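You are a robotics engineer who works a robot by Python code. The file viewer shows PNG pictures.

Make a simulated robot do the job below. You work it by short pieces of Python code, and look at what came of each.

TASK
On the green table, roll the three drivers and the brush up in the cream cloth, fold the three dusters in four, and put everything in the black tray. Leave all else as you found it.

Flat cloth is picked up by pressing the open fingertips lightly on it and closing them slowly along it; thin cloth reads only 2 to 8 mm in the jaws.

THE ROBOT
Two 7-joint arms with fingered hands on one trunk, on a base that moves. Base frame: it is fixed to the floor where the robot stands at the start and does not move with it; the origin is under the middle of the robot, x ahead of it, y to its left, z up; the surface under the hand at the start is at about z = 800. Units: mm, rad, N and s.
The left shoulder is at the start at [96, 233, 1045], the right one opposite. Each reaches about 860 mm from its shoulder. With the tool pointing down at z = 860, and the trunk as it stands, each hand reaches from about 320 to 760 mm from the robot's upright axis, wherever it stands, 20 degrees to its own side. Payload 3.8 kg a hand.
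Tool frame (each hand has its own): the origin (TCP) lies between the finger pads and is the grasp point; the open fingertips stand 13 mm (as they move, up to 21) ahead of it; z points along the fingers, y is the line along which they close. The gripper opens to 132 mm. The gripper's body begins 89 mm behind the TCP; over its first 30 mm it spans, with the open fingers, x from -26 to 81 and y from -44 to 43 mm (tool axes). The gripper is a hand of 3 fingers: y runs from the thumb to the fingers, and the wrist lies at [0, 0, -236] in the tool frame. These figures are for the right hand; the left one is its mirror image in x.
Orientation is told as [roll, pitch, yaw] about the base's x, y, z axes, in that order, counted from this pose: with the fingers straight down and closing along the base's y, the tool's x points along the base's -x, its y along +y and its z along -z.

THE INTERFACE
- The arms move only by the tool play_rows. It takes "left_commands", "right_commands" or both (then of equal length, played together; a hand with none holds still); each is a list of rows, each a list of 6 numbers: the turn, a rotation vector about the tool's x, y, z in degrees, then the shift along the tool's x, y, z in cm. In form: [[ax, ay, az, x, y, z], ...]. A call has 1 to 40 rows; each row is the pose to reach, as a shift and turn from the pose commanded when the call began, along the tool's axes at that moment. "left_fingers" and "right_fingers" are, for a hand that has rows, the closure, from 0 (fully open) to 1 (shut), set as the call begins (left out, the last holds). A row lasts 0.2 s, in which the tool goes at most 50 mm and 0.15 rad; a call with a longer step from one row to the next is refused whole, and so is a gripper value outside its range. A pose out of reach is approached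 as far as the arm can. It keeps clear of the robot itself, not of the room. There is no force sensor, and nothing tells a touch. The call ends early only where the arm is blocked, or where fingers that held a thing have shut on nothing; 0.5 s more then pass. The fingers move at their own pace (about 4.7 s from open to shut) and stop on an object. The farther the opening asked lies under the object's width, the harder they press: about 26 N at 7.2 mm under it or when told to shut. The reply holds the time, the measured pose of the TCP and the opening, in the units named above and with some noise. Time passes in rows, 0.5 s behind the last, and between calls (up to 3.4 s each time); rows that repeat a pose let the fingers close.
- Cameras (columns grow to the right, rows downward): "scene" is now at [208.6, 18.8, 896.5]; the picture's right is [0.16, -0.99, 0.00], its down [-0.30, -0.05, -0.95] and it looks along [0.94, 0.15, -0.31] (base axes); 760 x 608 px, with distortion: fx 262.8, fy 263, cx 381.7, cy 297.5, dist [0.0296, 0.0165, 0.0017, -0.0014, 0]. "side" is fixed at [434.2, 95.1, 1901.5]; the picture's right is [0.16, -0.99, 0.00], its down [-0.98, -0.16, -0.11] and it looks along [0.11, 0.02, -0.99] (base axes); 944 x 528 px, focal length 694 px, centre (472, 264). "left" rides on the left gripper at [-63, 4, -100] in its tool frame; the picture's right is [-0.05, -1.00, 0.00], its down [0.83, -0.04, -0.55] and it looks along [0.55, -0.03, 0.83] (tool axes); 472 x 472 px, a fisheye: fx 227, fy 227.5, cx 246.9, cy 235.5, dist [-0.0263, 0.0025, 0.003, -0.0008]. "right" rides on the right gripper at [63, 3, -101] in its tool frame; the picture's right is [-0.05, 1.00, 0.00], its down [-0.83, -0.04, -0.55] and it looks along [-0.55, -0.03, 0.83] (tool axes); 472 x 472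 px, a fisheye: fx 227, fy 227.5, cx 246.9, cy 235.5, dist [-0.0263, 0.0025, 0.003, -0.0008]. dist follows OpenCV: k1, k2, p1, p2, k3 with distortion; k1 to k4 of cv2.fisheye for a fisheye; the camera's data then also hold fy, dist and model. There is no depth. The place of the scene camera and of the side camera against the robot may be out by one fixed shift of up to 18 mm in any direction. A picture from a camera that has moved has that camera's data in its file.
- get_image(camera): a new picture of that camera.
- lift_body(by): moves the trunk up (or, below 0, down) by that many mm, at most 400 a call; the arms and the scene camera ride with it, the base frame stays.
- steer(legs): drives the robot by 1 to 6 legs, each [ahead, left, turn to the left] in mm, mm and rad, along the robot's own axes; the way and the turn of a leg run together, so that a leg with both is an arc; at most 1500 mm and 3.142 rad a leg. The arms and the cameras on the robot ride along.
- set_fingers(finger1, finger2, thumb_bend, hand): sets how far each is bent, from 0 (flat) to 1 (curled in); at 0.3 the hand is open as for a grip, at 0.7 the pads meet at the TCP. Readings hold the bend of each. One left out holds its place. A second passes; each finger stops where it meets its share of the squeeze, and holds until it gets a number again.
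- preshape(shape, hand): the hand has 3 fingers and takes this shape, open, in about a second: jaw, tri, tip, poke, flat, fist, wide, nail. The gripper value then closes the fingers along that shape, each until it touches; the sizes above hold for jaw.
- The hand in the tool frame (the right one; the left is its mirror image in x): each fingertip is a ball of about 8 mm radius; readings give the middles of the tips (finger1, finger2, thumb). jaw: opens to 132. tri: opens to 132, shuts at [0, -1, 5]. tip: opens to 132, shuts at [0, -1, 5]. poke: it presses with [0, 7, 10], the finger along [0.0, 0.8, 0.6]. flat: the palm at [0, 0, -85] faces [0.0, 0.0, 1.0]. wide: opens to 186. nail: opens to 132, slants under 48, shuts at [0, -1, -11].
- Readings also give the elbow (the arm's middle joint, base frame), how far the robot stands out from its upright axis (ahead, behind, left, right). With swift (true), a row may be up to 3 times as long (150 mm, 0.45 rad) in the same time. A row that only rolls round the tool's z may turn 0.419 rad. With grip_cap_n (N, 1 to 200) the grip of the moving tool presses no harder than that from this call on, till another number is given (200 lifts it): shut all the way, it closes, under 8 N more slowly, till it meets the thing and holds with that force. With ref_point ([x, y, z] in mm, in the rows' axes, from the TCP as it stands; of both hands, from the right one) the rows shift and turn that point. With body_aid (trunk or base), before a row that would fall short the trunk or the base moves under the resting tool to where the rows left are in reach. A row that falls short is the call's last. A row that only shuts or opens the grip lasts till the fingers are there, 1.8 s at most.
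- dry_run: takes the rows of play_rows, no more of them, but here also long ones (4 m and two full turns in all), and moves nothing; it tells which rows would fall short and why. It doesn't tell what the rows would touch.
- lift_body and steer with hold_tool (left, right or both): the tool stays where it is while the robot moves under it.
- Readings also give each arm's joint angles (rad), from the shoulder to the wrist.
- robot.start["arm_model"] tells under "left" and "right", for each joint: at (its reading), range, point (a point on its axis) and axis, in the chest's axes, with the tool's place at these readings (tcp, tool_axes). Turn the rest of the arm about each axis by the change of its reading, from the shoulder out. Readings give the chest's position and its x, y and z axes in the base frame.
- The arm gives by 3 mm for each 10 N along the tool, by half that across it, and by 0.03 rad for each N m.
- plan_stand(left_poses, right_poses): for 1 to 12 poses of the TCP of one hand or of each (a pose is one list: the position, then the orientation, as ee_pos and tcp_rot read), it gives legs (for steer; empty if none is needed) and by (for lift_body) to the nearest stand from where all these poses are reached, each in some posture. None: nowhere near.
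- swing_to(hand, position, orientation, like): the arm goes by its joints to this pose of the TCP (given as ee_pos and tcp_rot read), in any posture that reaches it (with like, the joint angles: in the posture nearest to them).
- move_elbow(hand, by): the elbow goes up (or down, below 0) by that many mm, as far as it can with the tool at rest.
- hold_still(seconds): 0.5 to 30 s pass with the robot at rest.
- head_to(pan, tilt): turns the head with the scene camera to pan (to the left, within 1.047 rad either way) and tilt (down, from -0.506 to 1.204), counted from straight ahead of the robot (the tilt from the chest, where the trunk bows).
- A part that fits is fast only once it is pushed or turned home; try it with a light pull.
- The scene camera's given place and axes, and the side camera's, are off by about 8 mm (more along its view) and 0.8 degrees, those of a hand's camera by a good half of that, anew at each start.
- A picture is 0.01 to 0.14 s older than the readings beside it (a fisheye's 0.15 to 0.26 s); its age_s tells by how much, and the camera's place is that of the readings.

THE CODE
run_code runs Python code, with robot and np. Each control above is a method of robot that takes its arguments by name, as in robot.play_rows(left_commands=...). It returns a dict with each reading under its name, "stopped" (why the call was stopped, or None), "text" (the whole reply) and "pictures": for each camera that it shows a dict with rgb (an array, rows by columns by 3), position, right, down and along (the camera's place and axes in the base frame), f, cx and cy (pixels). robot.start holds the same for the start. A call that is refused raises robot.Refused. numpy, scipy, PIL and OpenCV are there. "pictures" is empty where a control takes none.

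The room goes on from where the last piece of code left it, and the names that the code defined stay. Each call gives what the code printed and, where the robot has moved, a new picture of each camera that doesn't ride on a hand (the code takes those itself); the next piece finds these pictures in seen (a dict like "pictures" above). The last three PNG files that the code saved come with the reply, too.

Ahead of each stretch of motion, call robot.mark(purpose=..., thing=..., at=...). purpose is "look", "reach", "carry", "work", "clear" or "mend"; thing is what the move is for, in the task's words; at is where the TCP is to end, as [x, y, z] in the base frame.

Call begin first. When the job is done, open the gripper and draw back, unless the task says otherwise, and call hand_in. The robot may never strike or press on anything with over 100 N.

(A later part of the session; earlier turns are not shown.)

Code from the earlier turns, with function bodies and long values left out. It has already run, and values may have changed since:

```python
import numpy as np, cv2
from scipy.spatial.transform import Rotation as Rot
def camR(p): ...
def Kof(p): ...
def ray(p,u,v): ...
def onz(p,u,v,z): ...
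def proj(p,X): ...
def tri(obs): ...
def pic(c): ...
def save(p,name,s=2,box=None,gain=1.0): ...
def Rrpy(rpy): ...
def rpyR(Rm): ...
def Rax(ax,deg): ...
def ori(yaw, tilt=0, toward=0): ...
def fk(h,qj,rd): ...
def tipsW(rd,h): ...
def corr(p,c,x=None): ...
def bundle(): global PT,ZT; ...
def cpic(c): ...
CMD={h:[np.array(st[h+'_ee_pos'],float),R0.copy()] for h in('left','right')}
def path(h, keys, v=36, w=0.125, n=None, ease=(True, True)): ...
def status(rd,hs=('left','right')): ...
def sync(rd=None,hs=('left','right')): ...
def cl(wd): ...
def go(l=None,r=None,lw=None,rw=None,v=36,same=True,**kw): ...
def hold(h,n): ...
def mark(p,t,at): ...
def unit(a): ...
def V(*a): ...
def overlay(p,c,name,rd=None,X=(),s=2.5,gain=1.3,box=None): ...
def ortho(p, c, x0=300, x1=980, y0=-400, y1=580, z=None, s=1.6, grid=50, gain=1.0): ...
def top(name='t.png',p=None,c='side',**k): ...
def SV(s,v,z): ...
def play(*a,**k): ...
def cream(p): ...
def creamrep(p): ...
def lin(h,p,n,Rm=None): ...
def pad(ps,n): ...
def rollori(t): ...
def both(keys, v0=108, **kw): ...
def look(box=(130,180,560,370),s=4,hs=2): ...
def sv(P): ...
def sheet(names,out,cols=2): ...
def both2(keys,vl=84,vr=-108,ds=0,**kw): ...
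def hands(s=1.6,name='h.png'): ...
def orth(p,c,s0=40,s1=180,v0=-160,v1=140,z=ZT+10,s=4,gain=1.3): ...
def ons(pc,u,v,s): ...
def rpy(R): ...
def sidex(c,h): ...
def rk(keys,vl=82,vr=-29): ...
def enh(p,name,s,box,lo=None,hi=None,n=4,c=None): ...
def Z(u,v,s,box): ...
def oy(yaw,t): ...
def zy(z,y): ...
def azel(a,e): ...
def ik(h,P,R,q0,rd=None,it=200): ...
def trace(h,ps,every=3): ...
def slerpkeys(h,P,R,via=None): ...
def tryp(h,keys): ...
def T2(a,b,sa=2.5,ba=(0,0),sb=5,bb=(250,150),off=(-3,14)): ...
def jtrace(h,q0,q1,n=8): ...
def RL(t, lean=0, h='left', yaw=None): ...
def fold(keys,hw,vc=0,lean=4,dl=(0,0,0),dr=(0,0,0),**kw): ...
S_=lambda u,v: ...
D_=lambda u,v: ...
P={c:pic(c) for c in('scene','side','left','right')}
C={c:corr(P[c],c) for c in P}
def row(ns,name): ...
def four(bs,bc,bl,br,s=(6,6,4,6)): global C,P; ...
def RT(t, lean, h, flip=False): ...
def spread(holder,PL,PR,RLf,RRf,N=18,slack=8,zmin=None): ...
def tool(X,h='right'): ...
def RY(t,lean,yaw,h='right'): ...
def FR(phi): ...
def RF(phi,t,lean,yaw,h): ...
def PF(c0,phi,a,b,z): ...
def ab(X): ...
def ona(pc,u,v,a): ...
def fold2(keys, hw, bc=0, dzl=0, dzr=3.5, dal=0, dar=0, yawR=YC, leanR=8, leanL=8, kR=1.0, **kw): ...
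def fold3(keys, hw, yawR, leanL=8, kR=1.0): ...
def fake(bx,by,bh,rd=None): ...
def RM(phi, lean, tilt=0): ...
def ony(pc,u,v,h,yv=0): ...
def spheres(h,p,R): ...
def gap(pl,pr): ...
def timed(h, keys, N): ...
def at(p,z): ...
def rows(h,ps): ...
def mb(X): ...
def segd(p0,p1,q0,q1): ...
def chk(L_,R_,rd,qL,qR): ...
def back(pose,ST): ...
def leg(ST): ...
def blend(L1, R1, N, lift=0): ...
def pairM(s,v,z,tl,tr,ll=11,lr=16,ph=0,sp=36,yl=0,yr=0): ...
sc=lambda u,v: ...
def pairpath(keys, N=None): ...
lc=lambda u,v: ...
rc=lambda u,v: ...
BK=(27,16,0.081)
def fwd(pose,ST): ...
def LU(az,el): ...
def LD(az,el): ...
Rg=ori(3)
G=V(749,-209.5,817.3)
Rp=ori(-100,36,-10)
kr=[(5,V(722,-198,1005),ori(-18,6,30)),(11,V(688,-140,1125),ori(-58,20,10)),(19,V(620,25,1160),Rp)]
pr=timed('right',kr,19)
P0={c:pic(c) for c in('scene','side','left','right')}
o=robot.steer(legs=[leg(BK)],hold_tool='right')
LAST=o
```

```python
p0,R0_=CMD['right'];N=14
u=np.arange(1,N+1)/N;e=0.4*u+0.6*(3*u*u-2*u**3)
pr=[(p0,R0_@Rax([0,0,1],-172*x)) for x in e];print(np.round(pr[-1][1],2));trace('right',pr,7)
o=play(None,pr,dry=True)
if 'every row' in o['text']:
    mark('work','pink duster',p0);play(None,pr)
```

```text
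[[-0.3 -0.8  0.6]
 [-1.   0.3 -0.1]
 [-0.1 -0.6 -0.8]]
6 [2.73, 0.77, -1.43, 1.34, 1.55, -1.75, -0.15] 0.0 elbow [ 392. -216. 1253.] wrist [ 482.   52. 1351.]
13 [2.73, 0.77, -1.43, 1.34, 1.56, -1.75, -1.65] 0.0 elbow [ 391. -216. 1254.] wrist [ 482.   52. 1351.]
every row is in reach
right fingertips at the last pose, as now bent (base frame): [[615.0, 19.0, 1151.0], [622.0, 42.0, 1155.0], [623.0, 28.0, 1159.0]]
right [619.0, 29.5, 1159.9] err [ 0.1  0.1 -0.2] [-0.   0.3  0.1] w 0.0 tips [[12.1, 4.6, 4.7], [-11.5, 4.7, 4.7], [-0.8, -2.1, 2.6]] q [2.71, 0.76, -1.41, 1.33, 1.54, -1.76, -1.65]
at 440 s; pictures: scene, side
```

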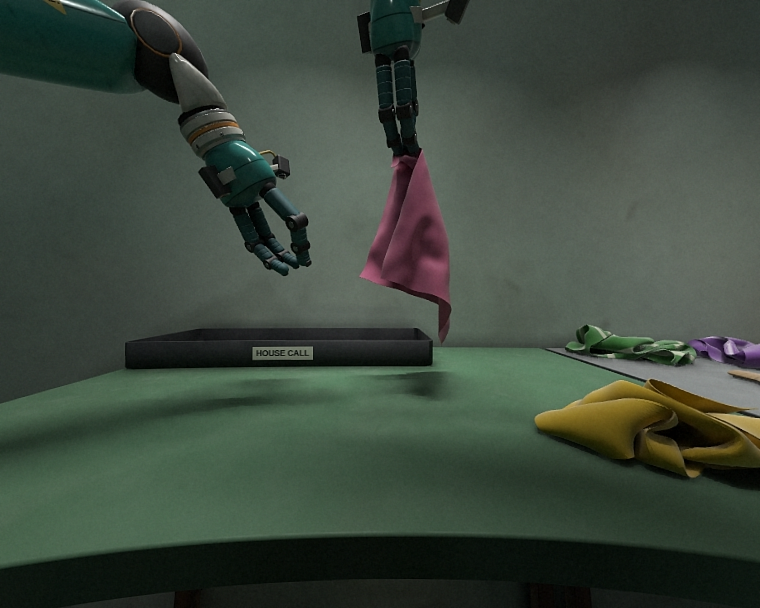

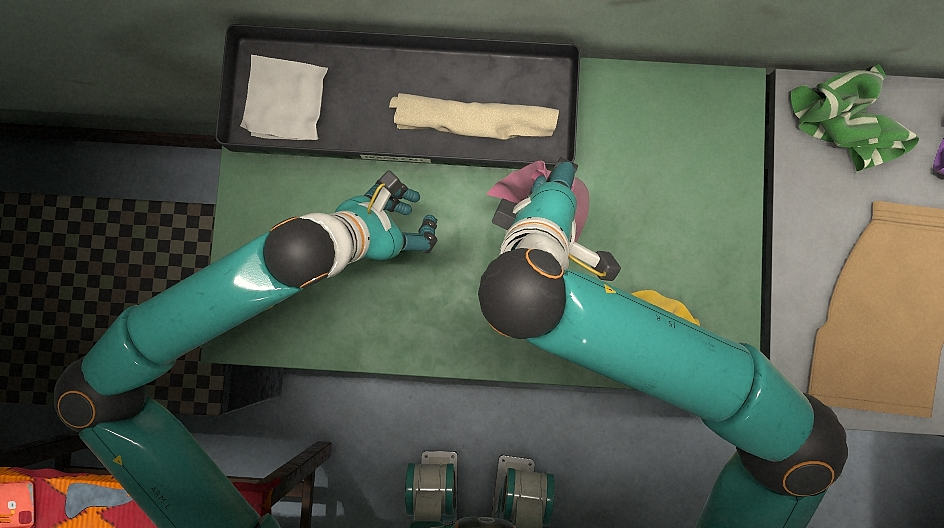

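```python
four((440,120,640,300),(290,120,490,380),(172,0,472,330),(60,60,400,400),s=(4,3.3,2.8,2.5))
```

```text
at 442 s; pictures: a.png, b.png
```

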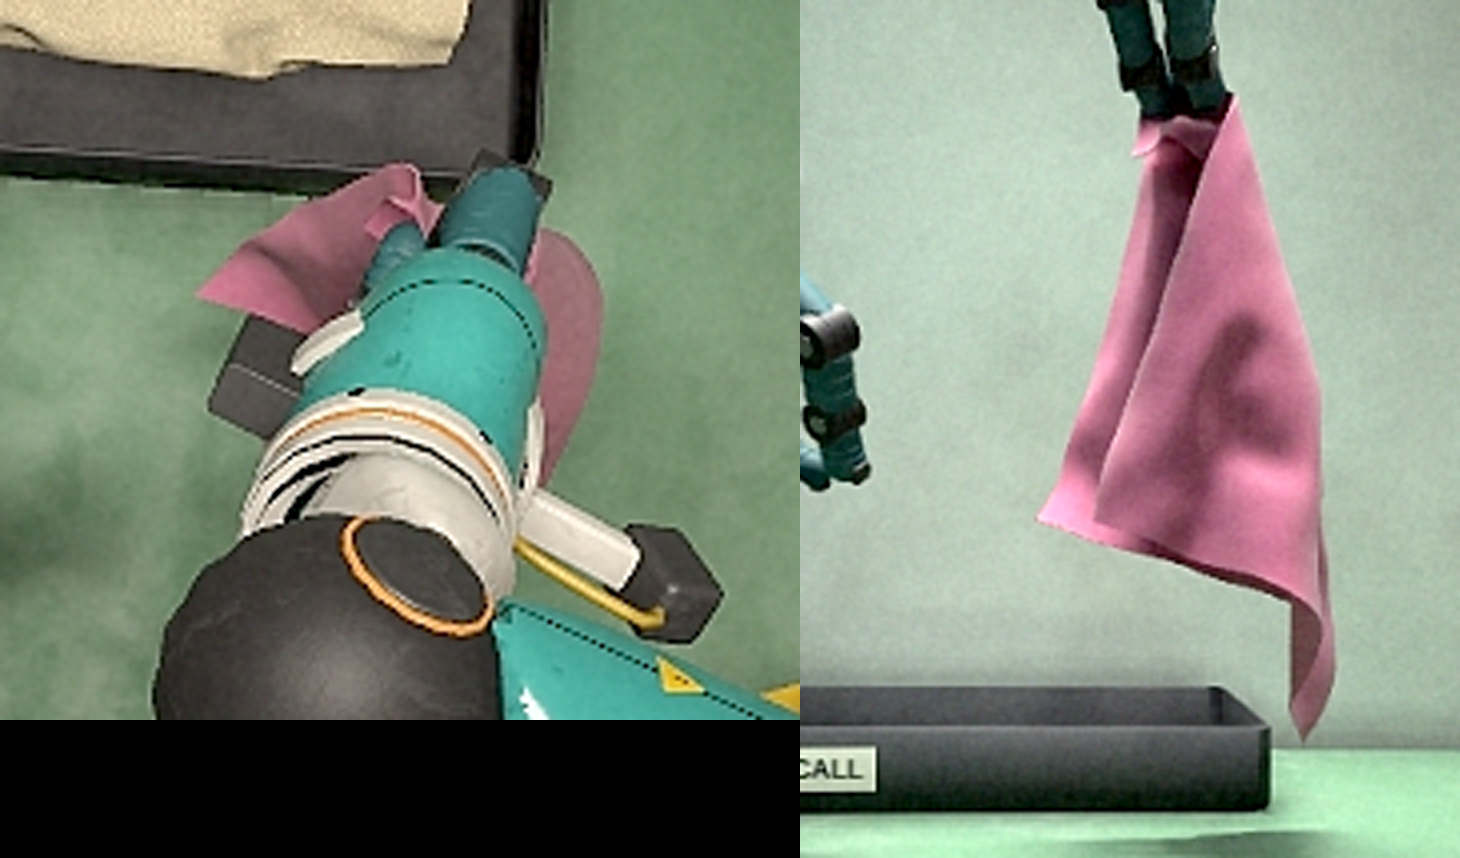

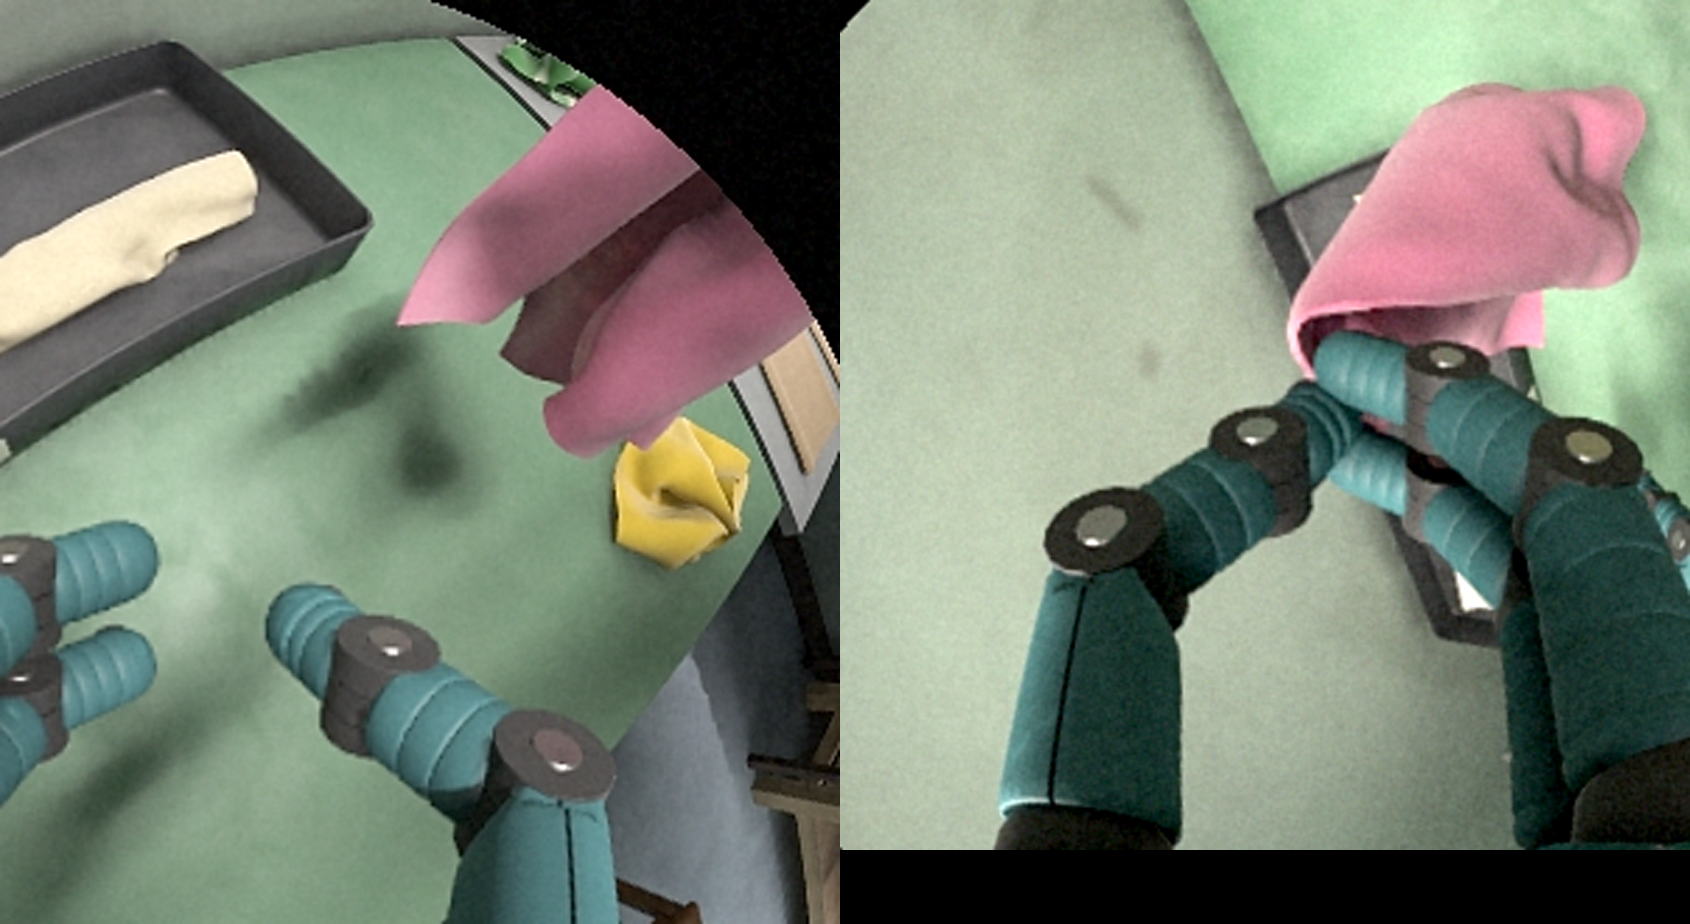

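```python
sd=lambda u,v:(C['side'],Z(u,v,4,(440,120))[0]+2,Z(u,v,4,(440,120))[1]+1.2);sc=lambda u,v:(C['scene'],*Z(u-800,v,3.3,(290,120)));lc=lambda u,v:(C['left'],*Z(u,v,2.8,(172,0)));rc=lambda u,v:(C['right'],*Z(u-840,v,2.5,(60,60)))
print('z corner',tri([sd(196,295),sc(1035,520),lc(398,325),rc(1543,345)]))
print('x corner',tri([sc(1095,520),lc(500,352)]))
print('x bottom',tri([sc(1190,560),lc(560,385)]))
print('x fold',tri([sc(1300,600),lc(580,457)]))
enh(P['left'],'a.png',7,(300,30,450,180),c='left',n=6)
enh(P['scene'],'b.png',8,(345,220,465,350),c='scene',n=6)
enh(P['right'],'c.png',7,(230,80,390,230),c='right',n=6)
```

```text
z corner (array([636.6,  97.1, 968.3]), [2.2703094028078232, 0.21770691255370825, 2.063525445374626, 3.491836988223244])
x corner (array([617.6,  67.4, 965.8]), [1.3116507689872787, 1.3116507689874108])
x bottom (array([601.4,  26.5, 945.9]), [3.367196557950074, 3.367196557950037])
x fold (array([570.8,  -7.2, 921.2]), [15.19825059634042, 15.198250596340209])
at 442 s; pictures: a.png, b.png, c.png
```

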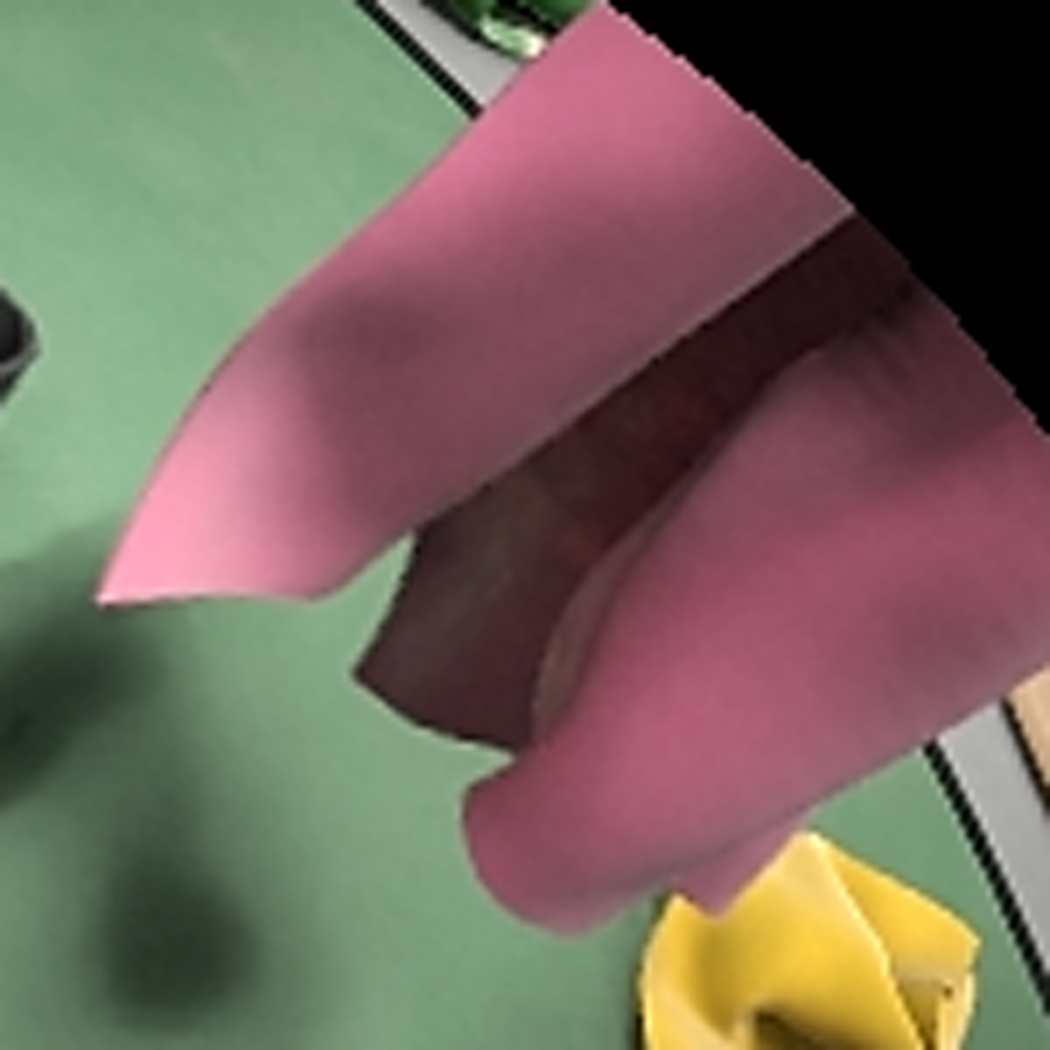

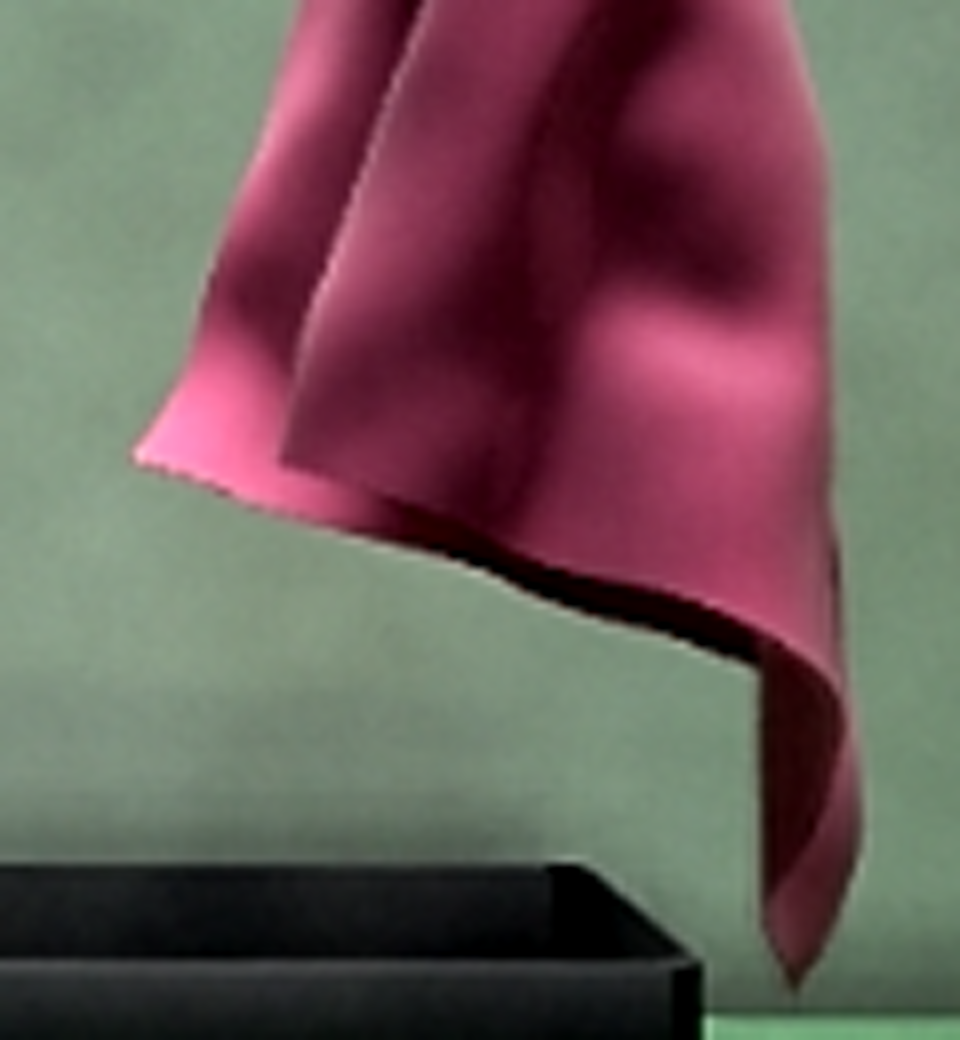

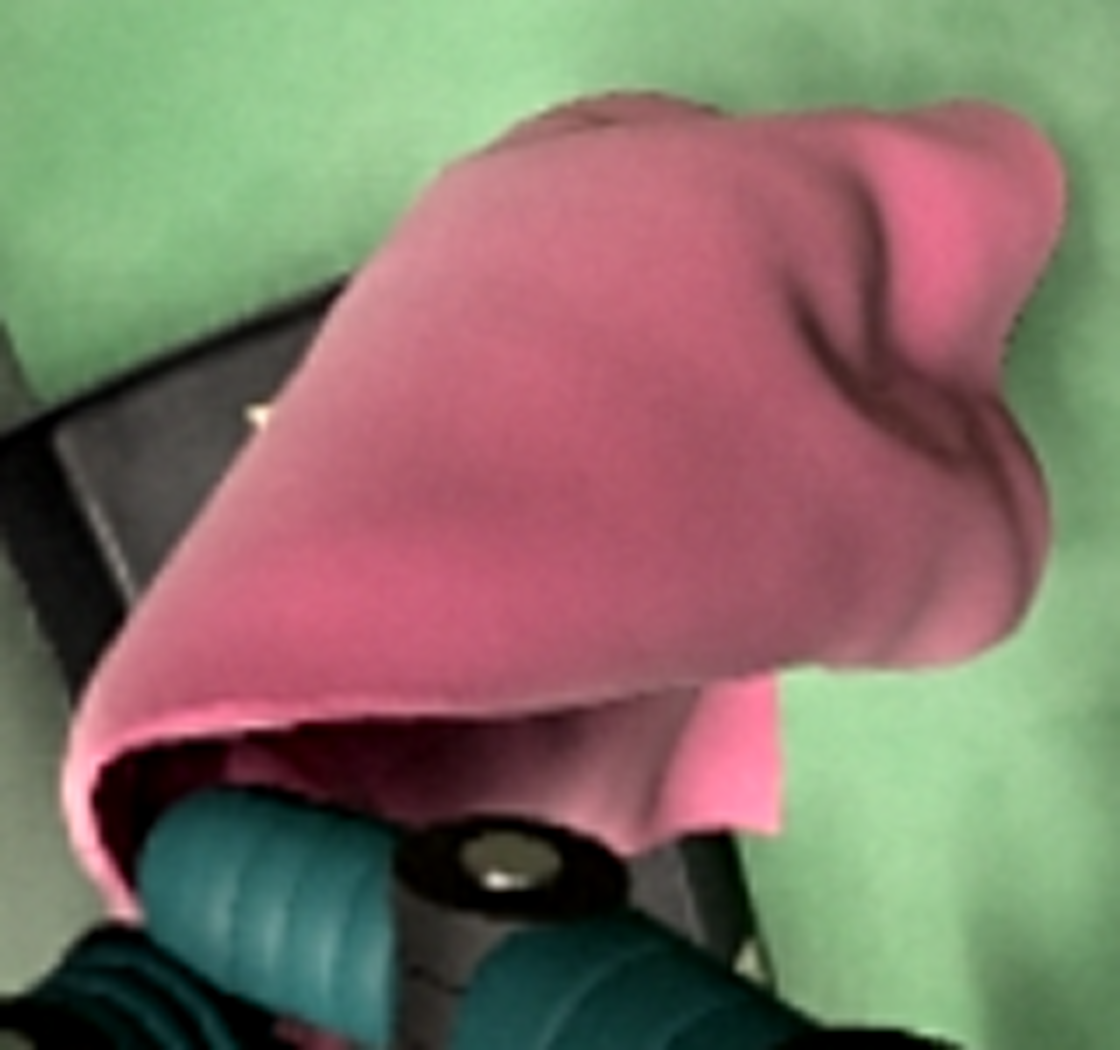

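```python
sc=lambda u,v:(C['scene'],*Z(u,v,8,(345,220)));lc=lambda u,v:(C['left'],*Z(u,v,7,(300,30)));rc=lambda u,v:(C['right'],*Z(u,v,7,(230,80)))
for n,s_ in(('xcorner',(283,462)),('bottom',(795,995)),('lobe1',(520,560)),('lobe2',(835,700))):
    for m,l_ in(('A',(320,600)),('B',(355,675)),('C',(415,530)),('D',(520,915)),('E',(720,912))):
        X,r=tri([sc(*s_),lc(*l_)])
        if r[0]<6: print(n,m,np.round(X),round(r[0],1),'right px',np.round((proj(C['right'],X)[0]-(230,80))*7))
for n,s_,r_ in(('lobe1',(520,560),(1030,620)),('lobe2',(835,700),(1050,140))): print(n,tri([sc(*s_),rc(*r_)]))
```

```text
xcorner A [627.  67. 966.] 1.1 right px [816. 659.]
xcorner B [617.  66. 965.] 1.9 right px [865. 652.]
xcorner D [584.  62. 964.] 0.6 right px [1039.  621.]
bottom A [647. -33. 865.] 0.2 right px [727. 125.]
bottom B [630. -29. 867.] 1.2 right px [797. 127.]
bottom D [574. -22. 878.] 0.8 right px [1035.  122.]
lobe1 C [635.  22. 948.] 1.4 right px [747. 406.]
lobe1 E [569.  19. 952.] 5.5 right px [1085.  358.]
lobe2 E [562. -26. 925.] 0.7 right px [1073.  100.]
lobe1 (array([586.3,  42.4, 953.9]), [21.2794356123072, 21.27943561230732])
lobe2 (array([567.9, -23.1, 925.4]), [3.8977306109396235, 3.8977306109396057])
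at 442 s; pictures: none, as the robot has not moved
```

```python
p0,R0_=CMD['right'];R1=Rax([1,0,0],32)@R0_;print(np.round(R1,2))
pr=timed('right',[(9,V(612,15,1160),R1)],9)
pl=timed('left',[(9,V(600,180,985),LU(-75,-25))],9);trace('left',pl,3);trace('right',pr,9)
o=play(pl,pr,dry=True)
if 'every row' in o['text']:
    mark('reach','pink duster',V(620,70,975));play(pl,pr,lw=28)
```

```text
[[-0.3 -0.8  0.6]
 [-0.8  0.5  0.3]
 [-0.6 -0.3 -0.7]]
2 [1.84, 1.37, -0.92, 1.84, -1.3, 1.04, -1.52] 0.0 elbow [ 290.  517. 1077.] wrist [ 502.  320. 1153.]
5 [1.66, 1.37, -0.81, 1.77, -1.07, 0.93, -1.98] 0.0 elbow [ 280.  527. 1048.] wrist [ 517.  358. 1120.]
8 [1.52, 1.28, -0.67, 1.63, -0.85, 1.0, -2.44] 0.0 elbow [ 288.  520. 1009.] wrist [ 545.  387. 1085.]
8 [2.54, 1.1, -1.21, 1.67, 1.61, -1.41, -1.35] 0.0 elbow [ 394. -327. 1211.] wrist [ 475.  -67. 1334.]
every row is in reach
left fingertips at the last pose, as now bent (base frame): [[620.0, 175.0, 993.0], [617.0, 185.0, 972.0], [582.0, 172.0, 983.0]]
right fingertips at the last pose, as now bent (base frame): [[608.0, 10.0, 1148.0], [614.0, 29.0, 1161.0], [615.0, 15.0, 1158.0]]
left [599.9, 179.9, 985.6] err [-0.1 -0.1  0.6] [-0.3 -0.2  0.1] w 27.6 tips [[-12.4, 22.1, 6.4], [12.0, 22.0, 5.0], [0.3, -23.0, 4.1]] q [1.5, 1.27, -0.64, 1.64, -0.87, 1.0, -2.43]
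right [611.6, 15.0, 1160.4] err [-0.4  0.   0.4] [ 0.2  0.3 -0.2] w 0.0 tips [[12.1, 5.3, 5.7], [-11.5, 4.7, 4.7], [-0.8, -2.1, 2.6]] q [2.55, 1.11, -1.22, 1.67, 1.62, -1.41, -1.35]
at 445 s; pictures: scene, side
```

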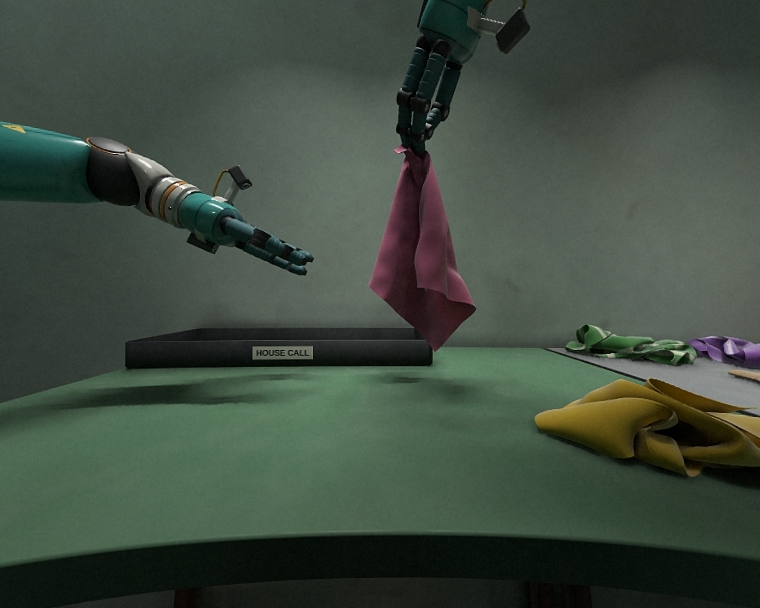

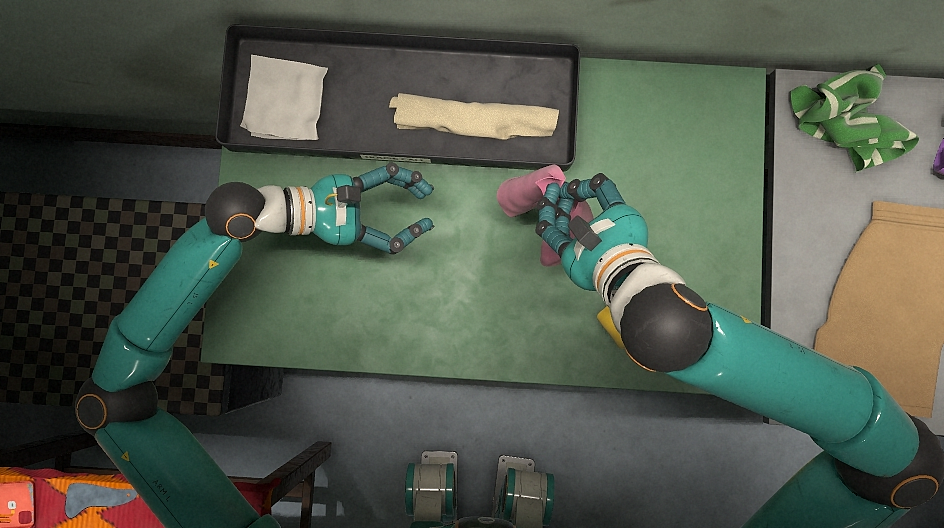

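```python
four((440,120,640,300),(290,120,490,380),(160,0,460,300),(120,40,420,340),s=(4,3.3,3,3))
```

```text
at 446 s; pictures: a.png, b.png
```

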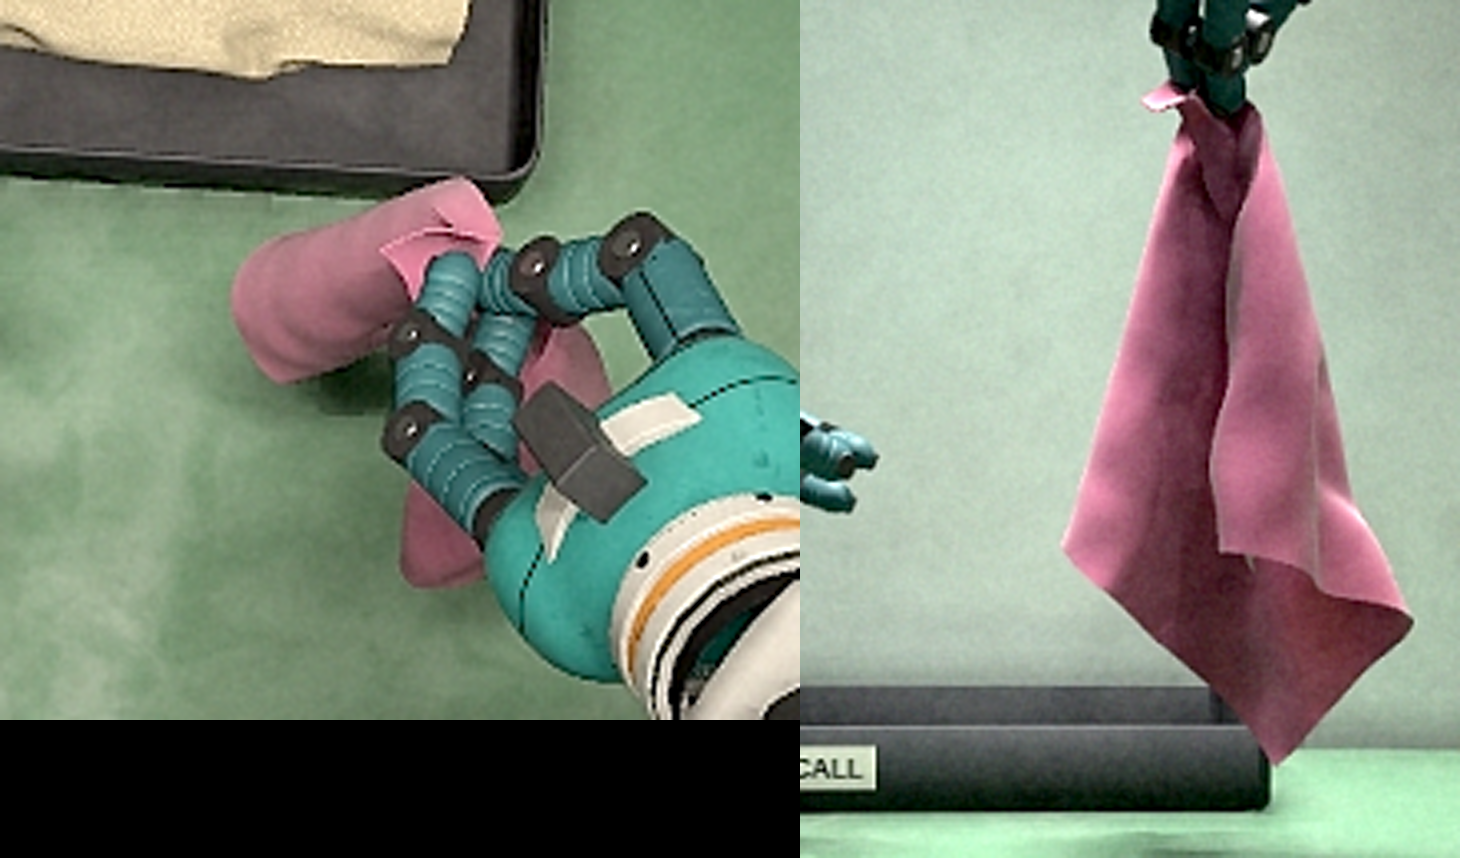

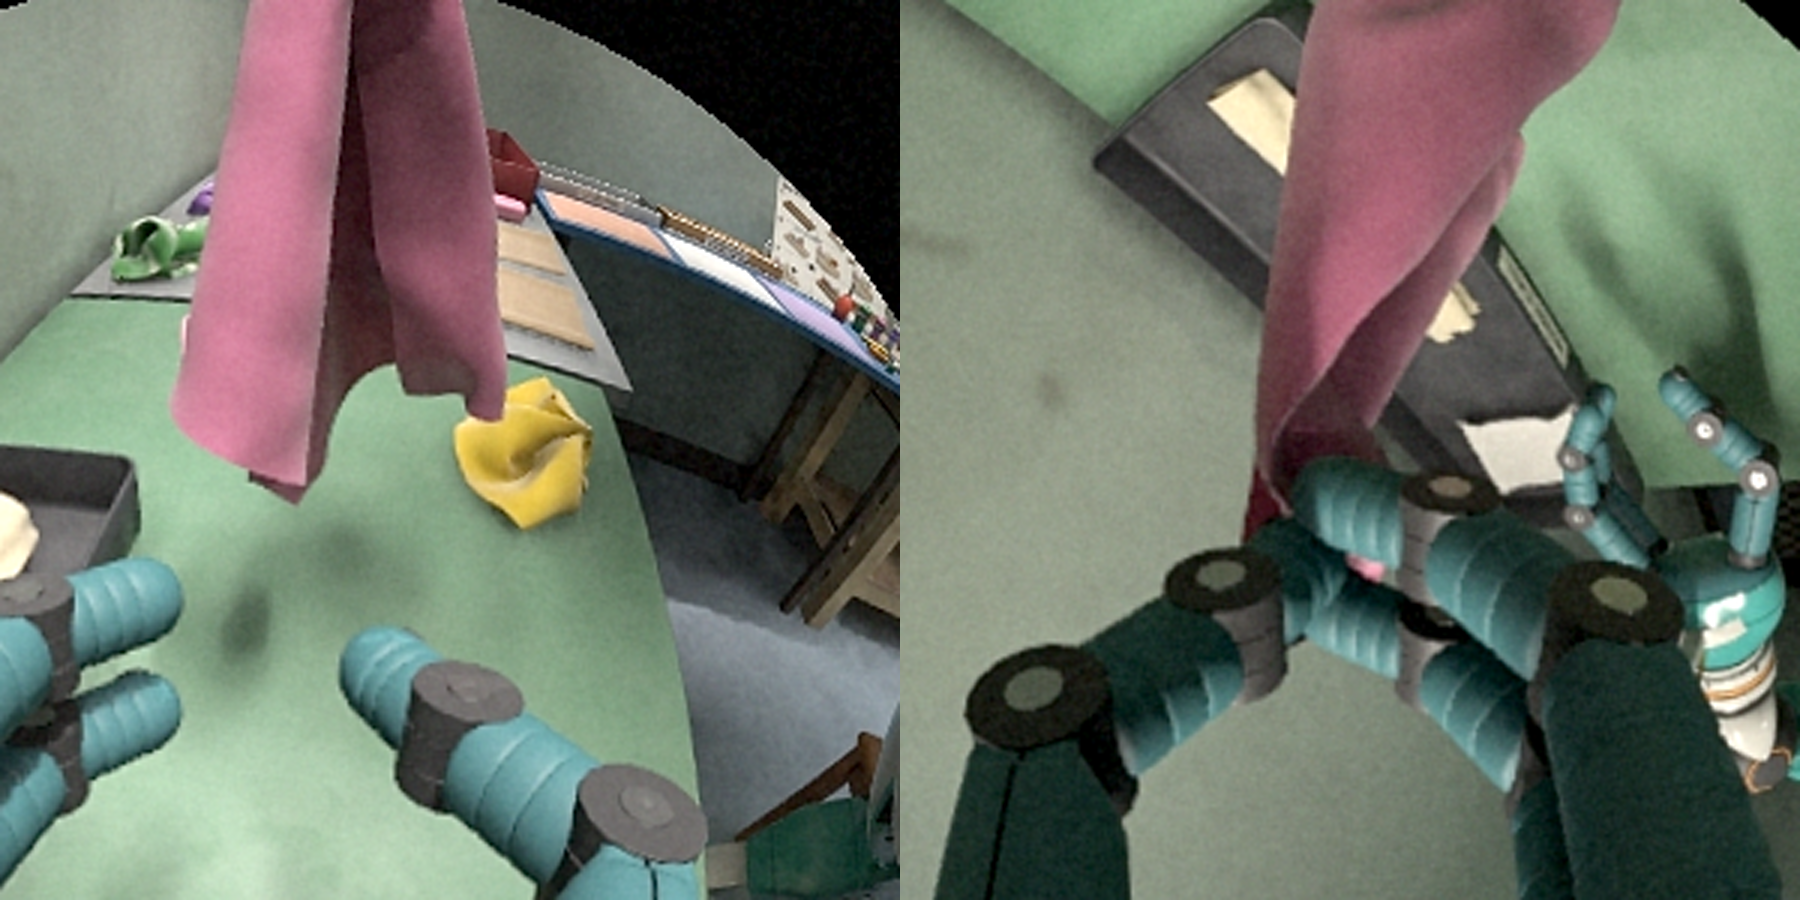

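```python
sd=lambda u,v:(C['side'],Z(u,v,4,(440,120))[0]+2,Z(u,v,4,(440,120))[1]+1.2);sc=lambda u,v:(C['scene'],*Z(u-800,v,3.3,(290,120)));lc=lambda u,v:(C['left'],*Z(u,v,3,(160,0)));rc=lambda u,v:(C['right'],*Z(u-900,v,3,(120,40)))
print('z corner',tri([sd(278,385),lc(303,487)]))
print('z corner',tri([sc(1062,548),lc(303,487)]),tri([sc(1105,588),lc(303,487)]))
print('z lobe',tri([sd(233,300),lc(230,462)]),tri([sc(1062,548),sd(233,300)]))
print('x corner',tri([sc(1220,552),lc(403,392)]))
enh(P['scene'],'a.png',8,(355,140,485,355),c='scene',n=6)
enh(P['left'],'b.png',7,(205,40,345,180),c='left',n=6)
```

```text
z corner (array([616.7,  61.8, 928.2]), [0.6337472223490271, 0.6337472223492457])
z corner (array([613.6,  83.1, 950.7]), [3.535427309781681, 3.5354273097817472]) (array([616.9,  63.7, 933.5]), [2.805445687596077, 2.8054456875960887])
z lobe (array([638.7,  82.4, 948.9]), [0.708509529973428, 0.7085095299734037]) (array([638.1,  83.4, 954.4]), [0.8111418872965196, 0.8111418872965305])
x corner (array([591.8,  12.7, 949.6]), [1.4984666005671219, 1.498466600567303])
at 446 s; pictures: a.png, b.png
```

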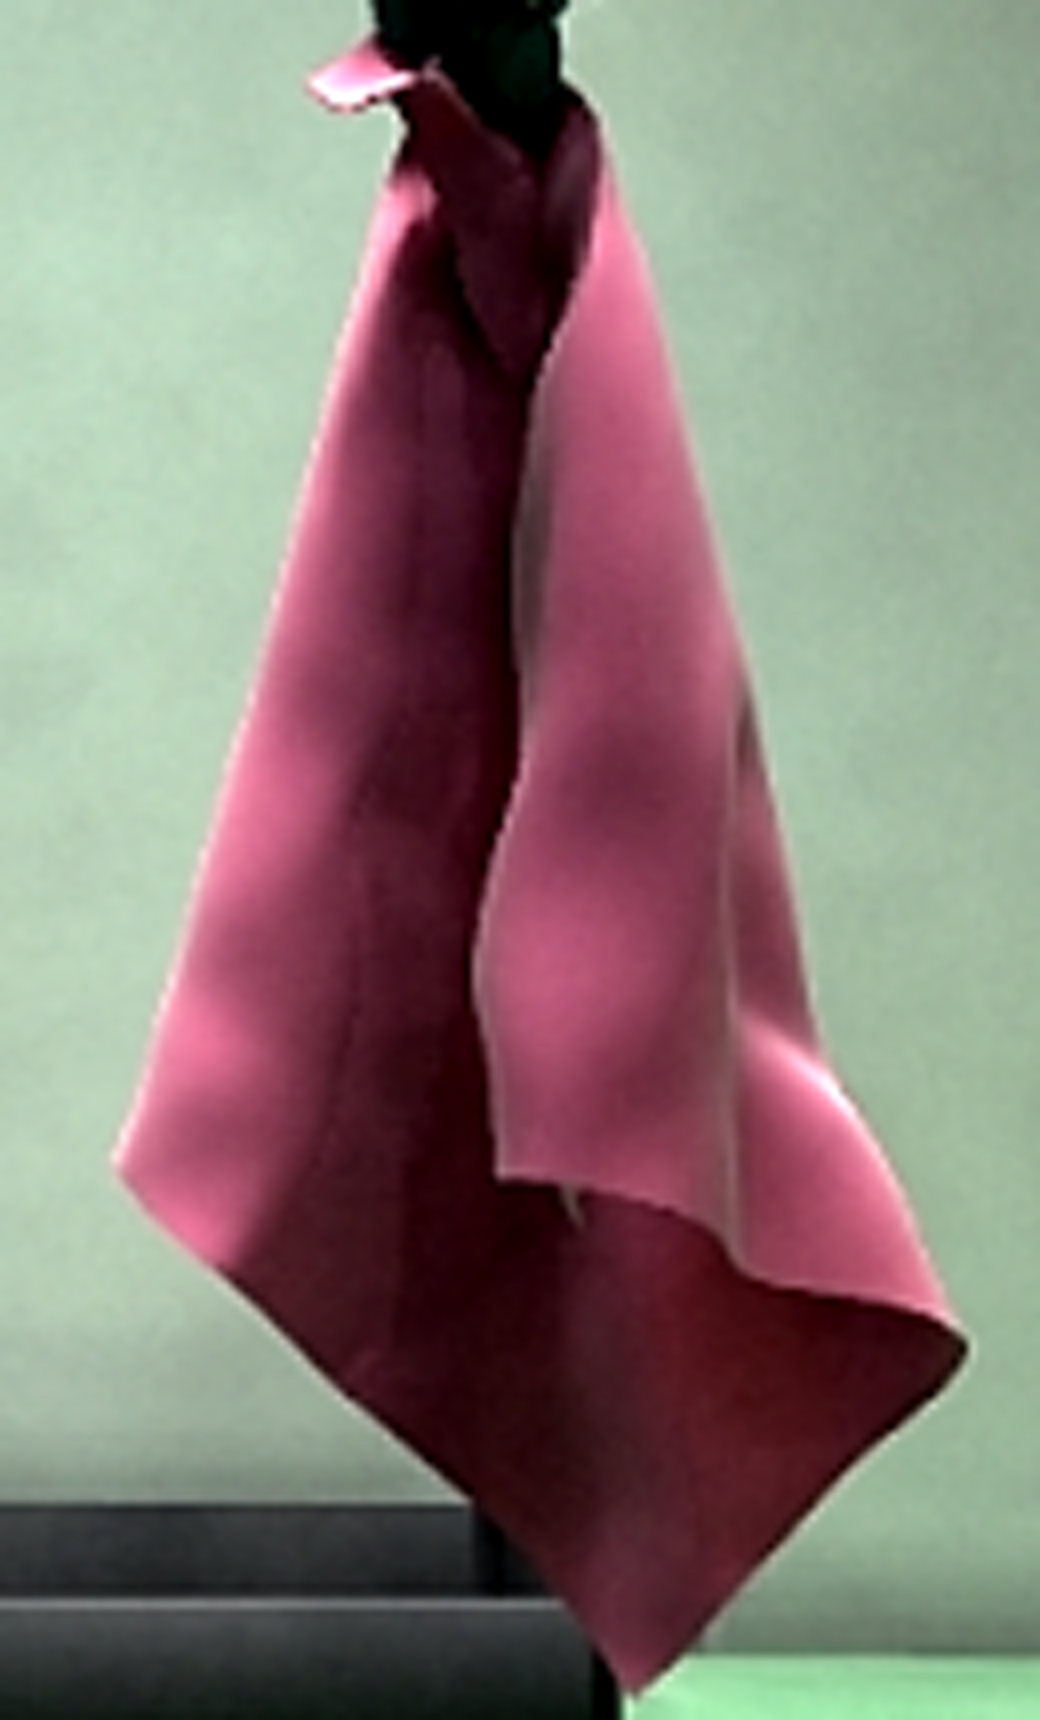

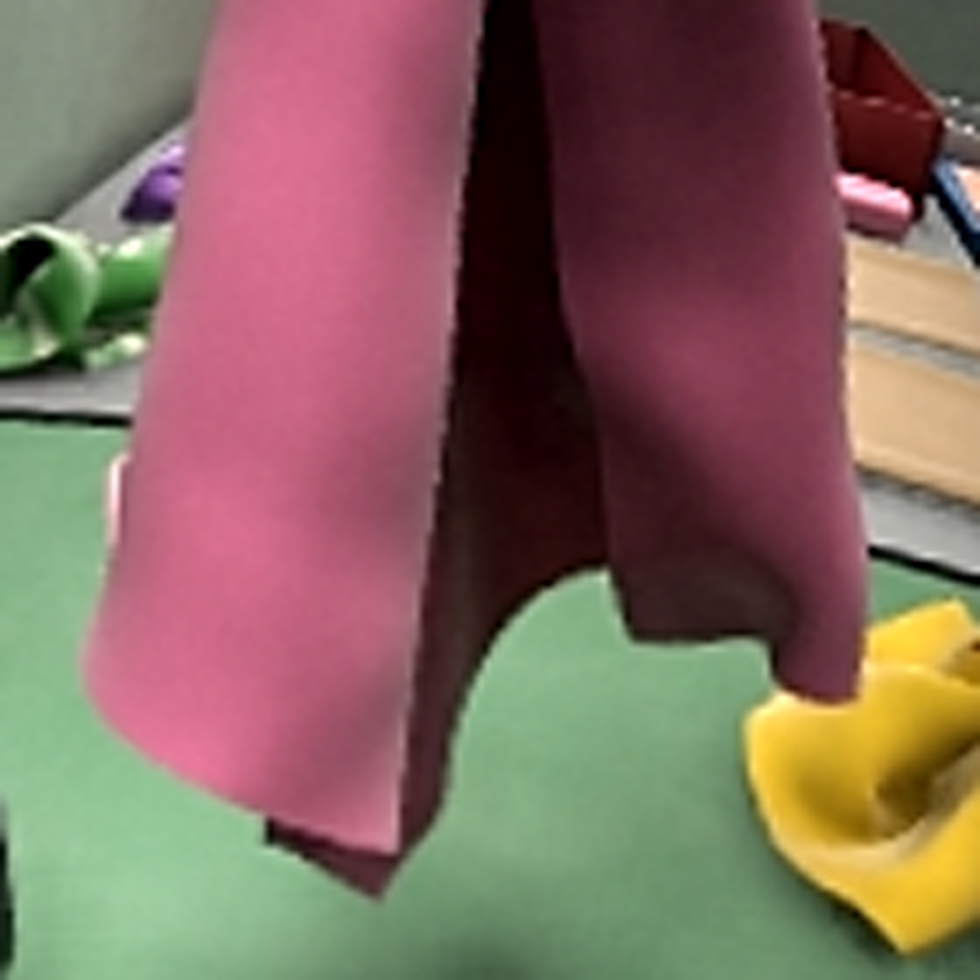

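```python
R2=zy(azel(0,-20),azel(90,0));print(np.round(R2,2),np.degrees(Rot.from_matrix(R2@CMD['right'][1].T).magnitude()))
pr=path('right',[(V(622,15,1165),R2,30)]);print(len(pr));trace('right',pr,3)
o=play(None,pr,dry=True)
if 'every row' in o['text']:
    mark('work','pink duster',V(622,15,1165));play(None,pr)
```

```text
[[-0.3  0.   0.9]
 [ 0.   1.   0. ]
 [-0.9  0.  -0.3]] 60.817849348450196
10
2 [2.56, 1.14, -1.26, 1.81, 1.43, -1.36, -0.98] 0.0 elbow [ 388. -335. 1213.] wrist [ 447.  -59. 1311.]
5 [2.58, 1.09, -1.32, 1.95, 1.14, -1.46, -0.43] 0.0 elbow [ 392. -321. 1217.] wrist [ 414.  -28. 1275.]
8 [2.59, 0.99, -1.37, 1.97, 0.96, -1.64, -0.05] 0.0 elbow [ 402. -289. 1221.] wrist [ 401.    9. 1249.]
9 [2.59, 0.97, -1.37, 1.97, 0.94, -1.67, 0.01] 0.0 elbow [ 404. -283. 1221.] wrist [ 400.   15. 1246.]
every row is in reach
right fingertips at the last pose, as now bent (base frame): [[624.0, 20.0, 1152.0], [631.0, 20.0, 1175.0], [625.0, 13.0, 1164.0]]
right [621.6, 15.5, 1165.2] err [-0.4  0.5  0.2] [-0.2 -0.2 -0. ] w 0.0 tips [[12.3, 6.7, 6.2], [-11.5, 4.7, 4.7], [-0.8, -2.1, 2.6]] q [2.6, 0.97, -1.38, 1.97, 0.94, -1.67, 0.01]
at 449 s; pictures: scene, side
```

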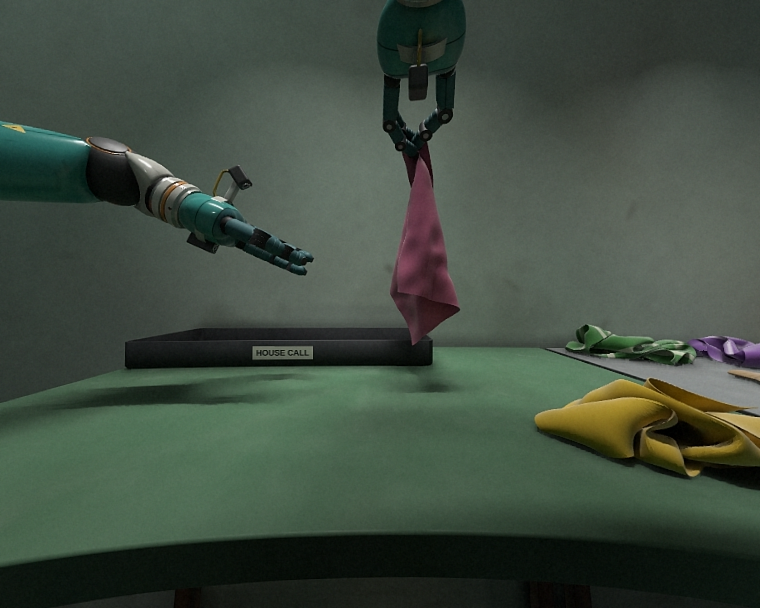

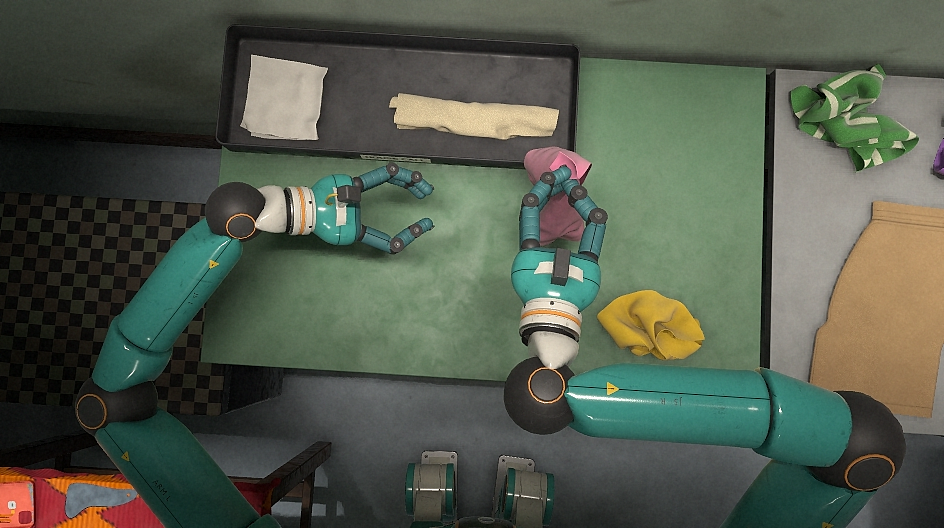

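```python
four((440,120,640,300),(290,120,490,380),(160,0,460,300),(100,0,400,300),s=(4,3.3,3,3))
```

```text
at 450 s; pictures: a.png, b.png
```

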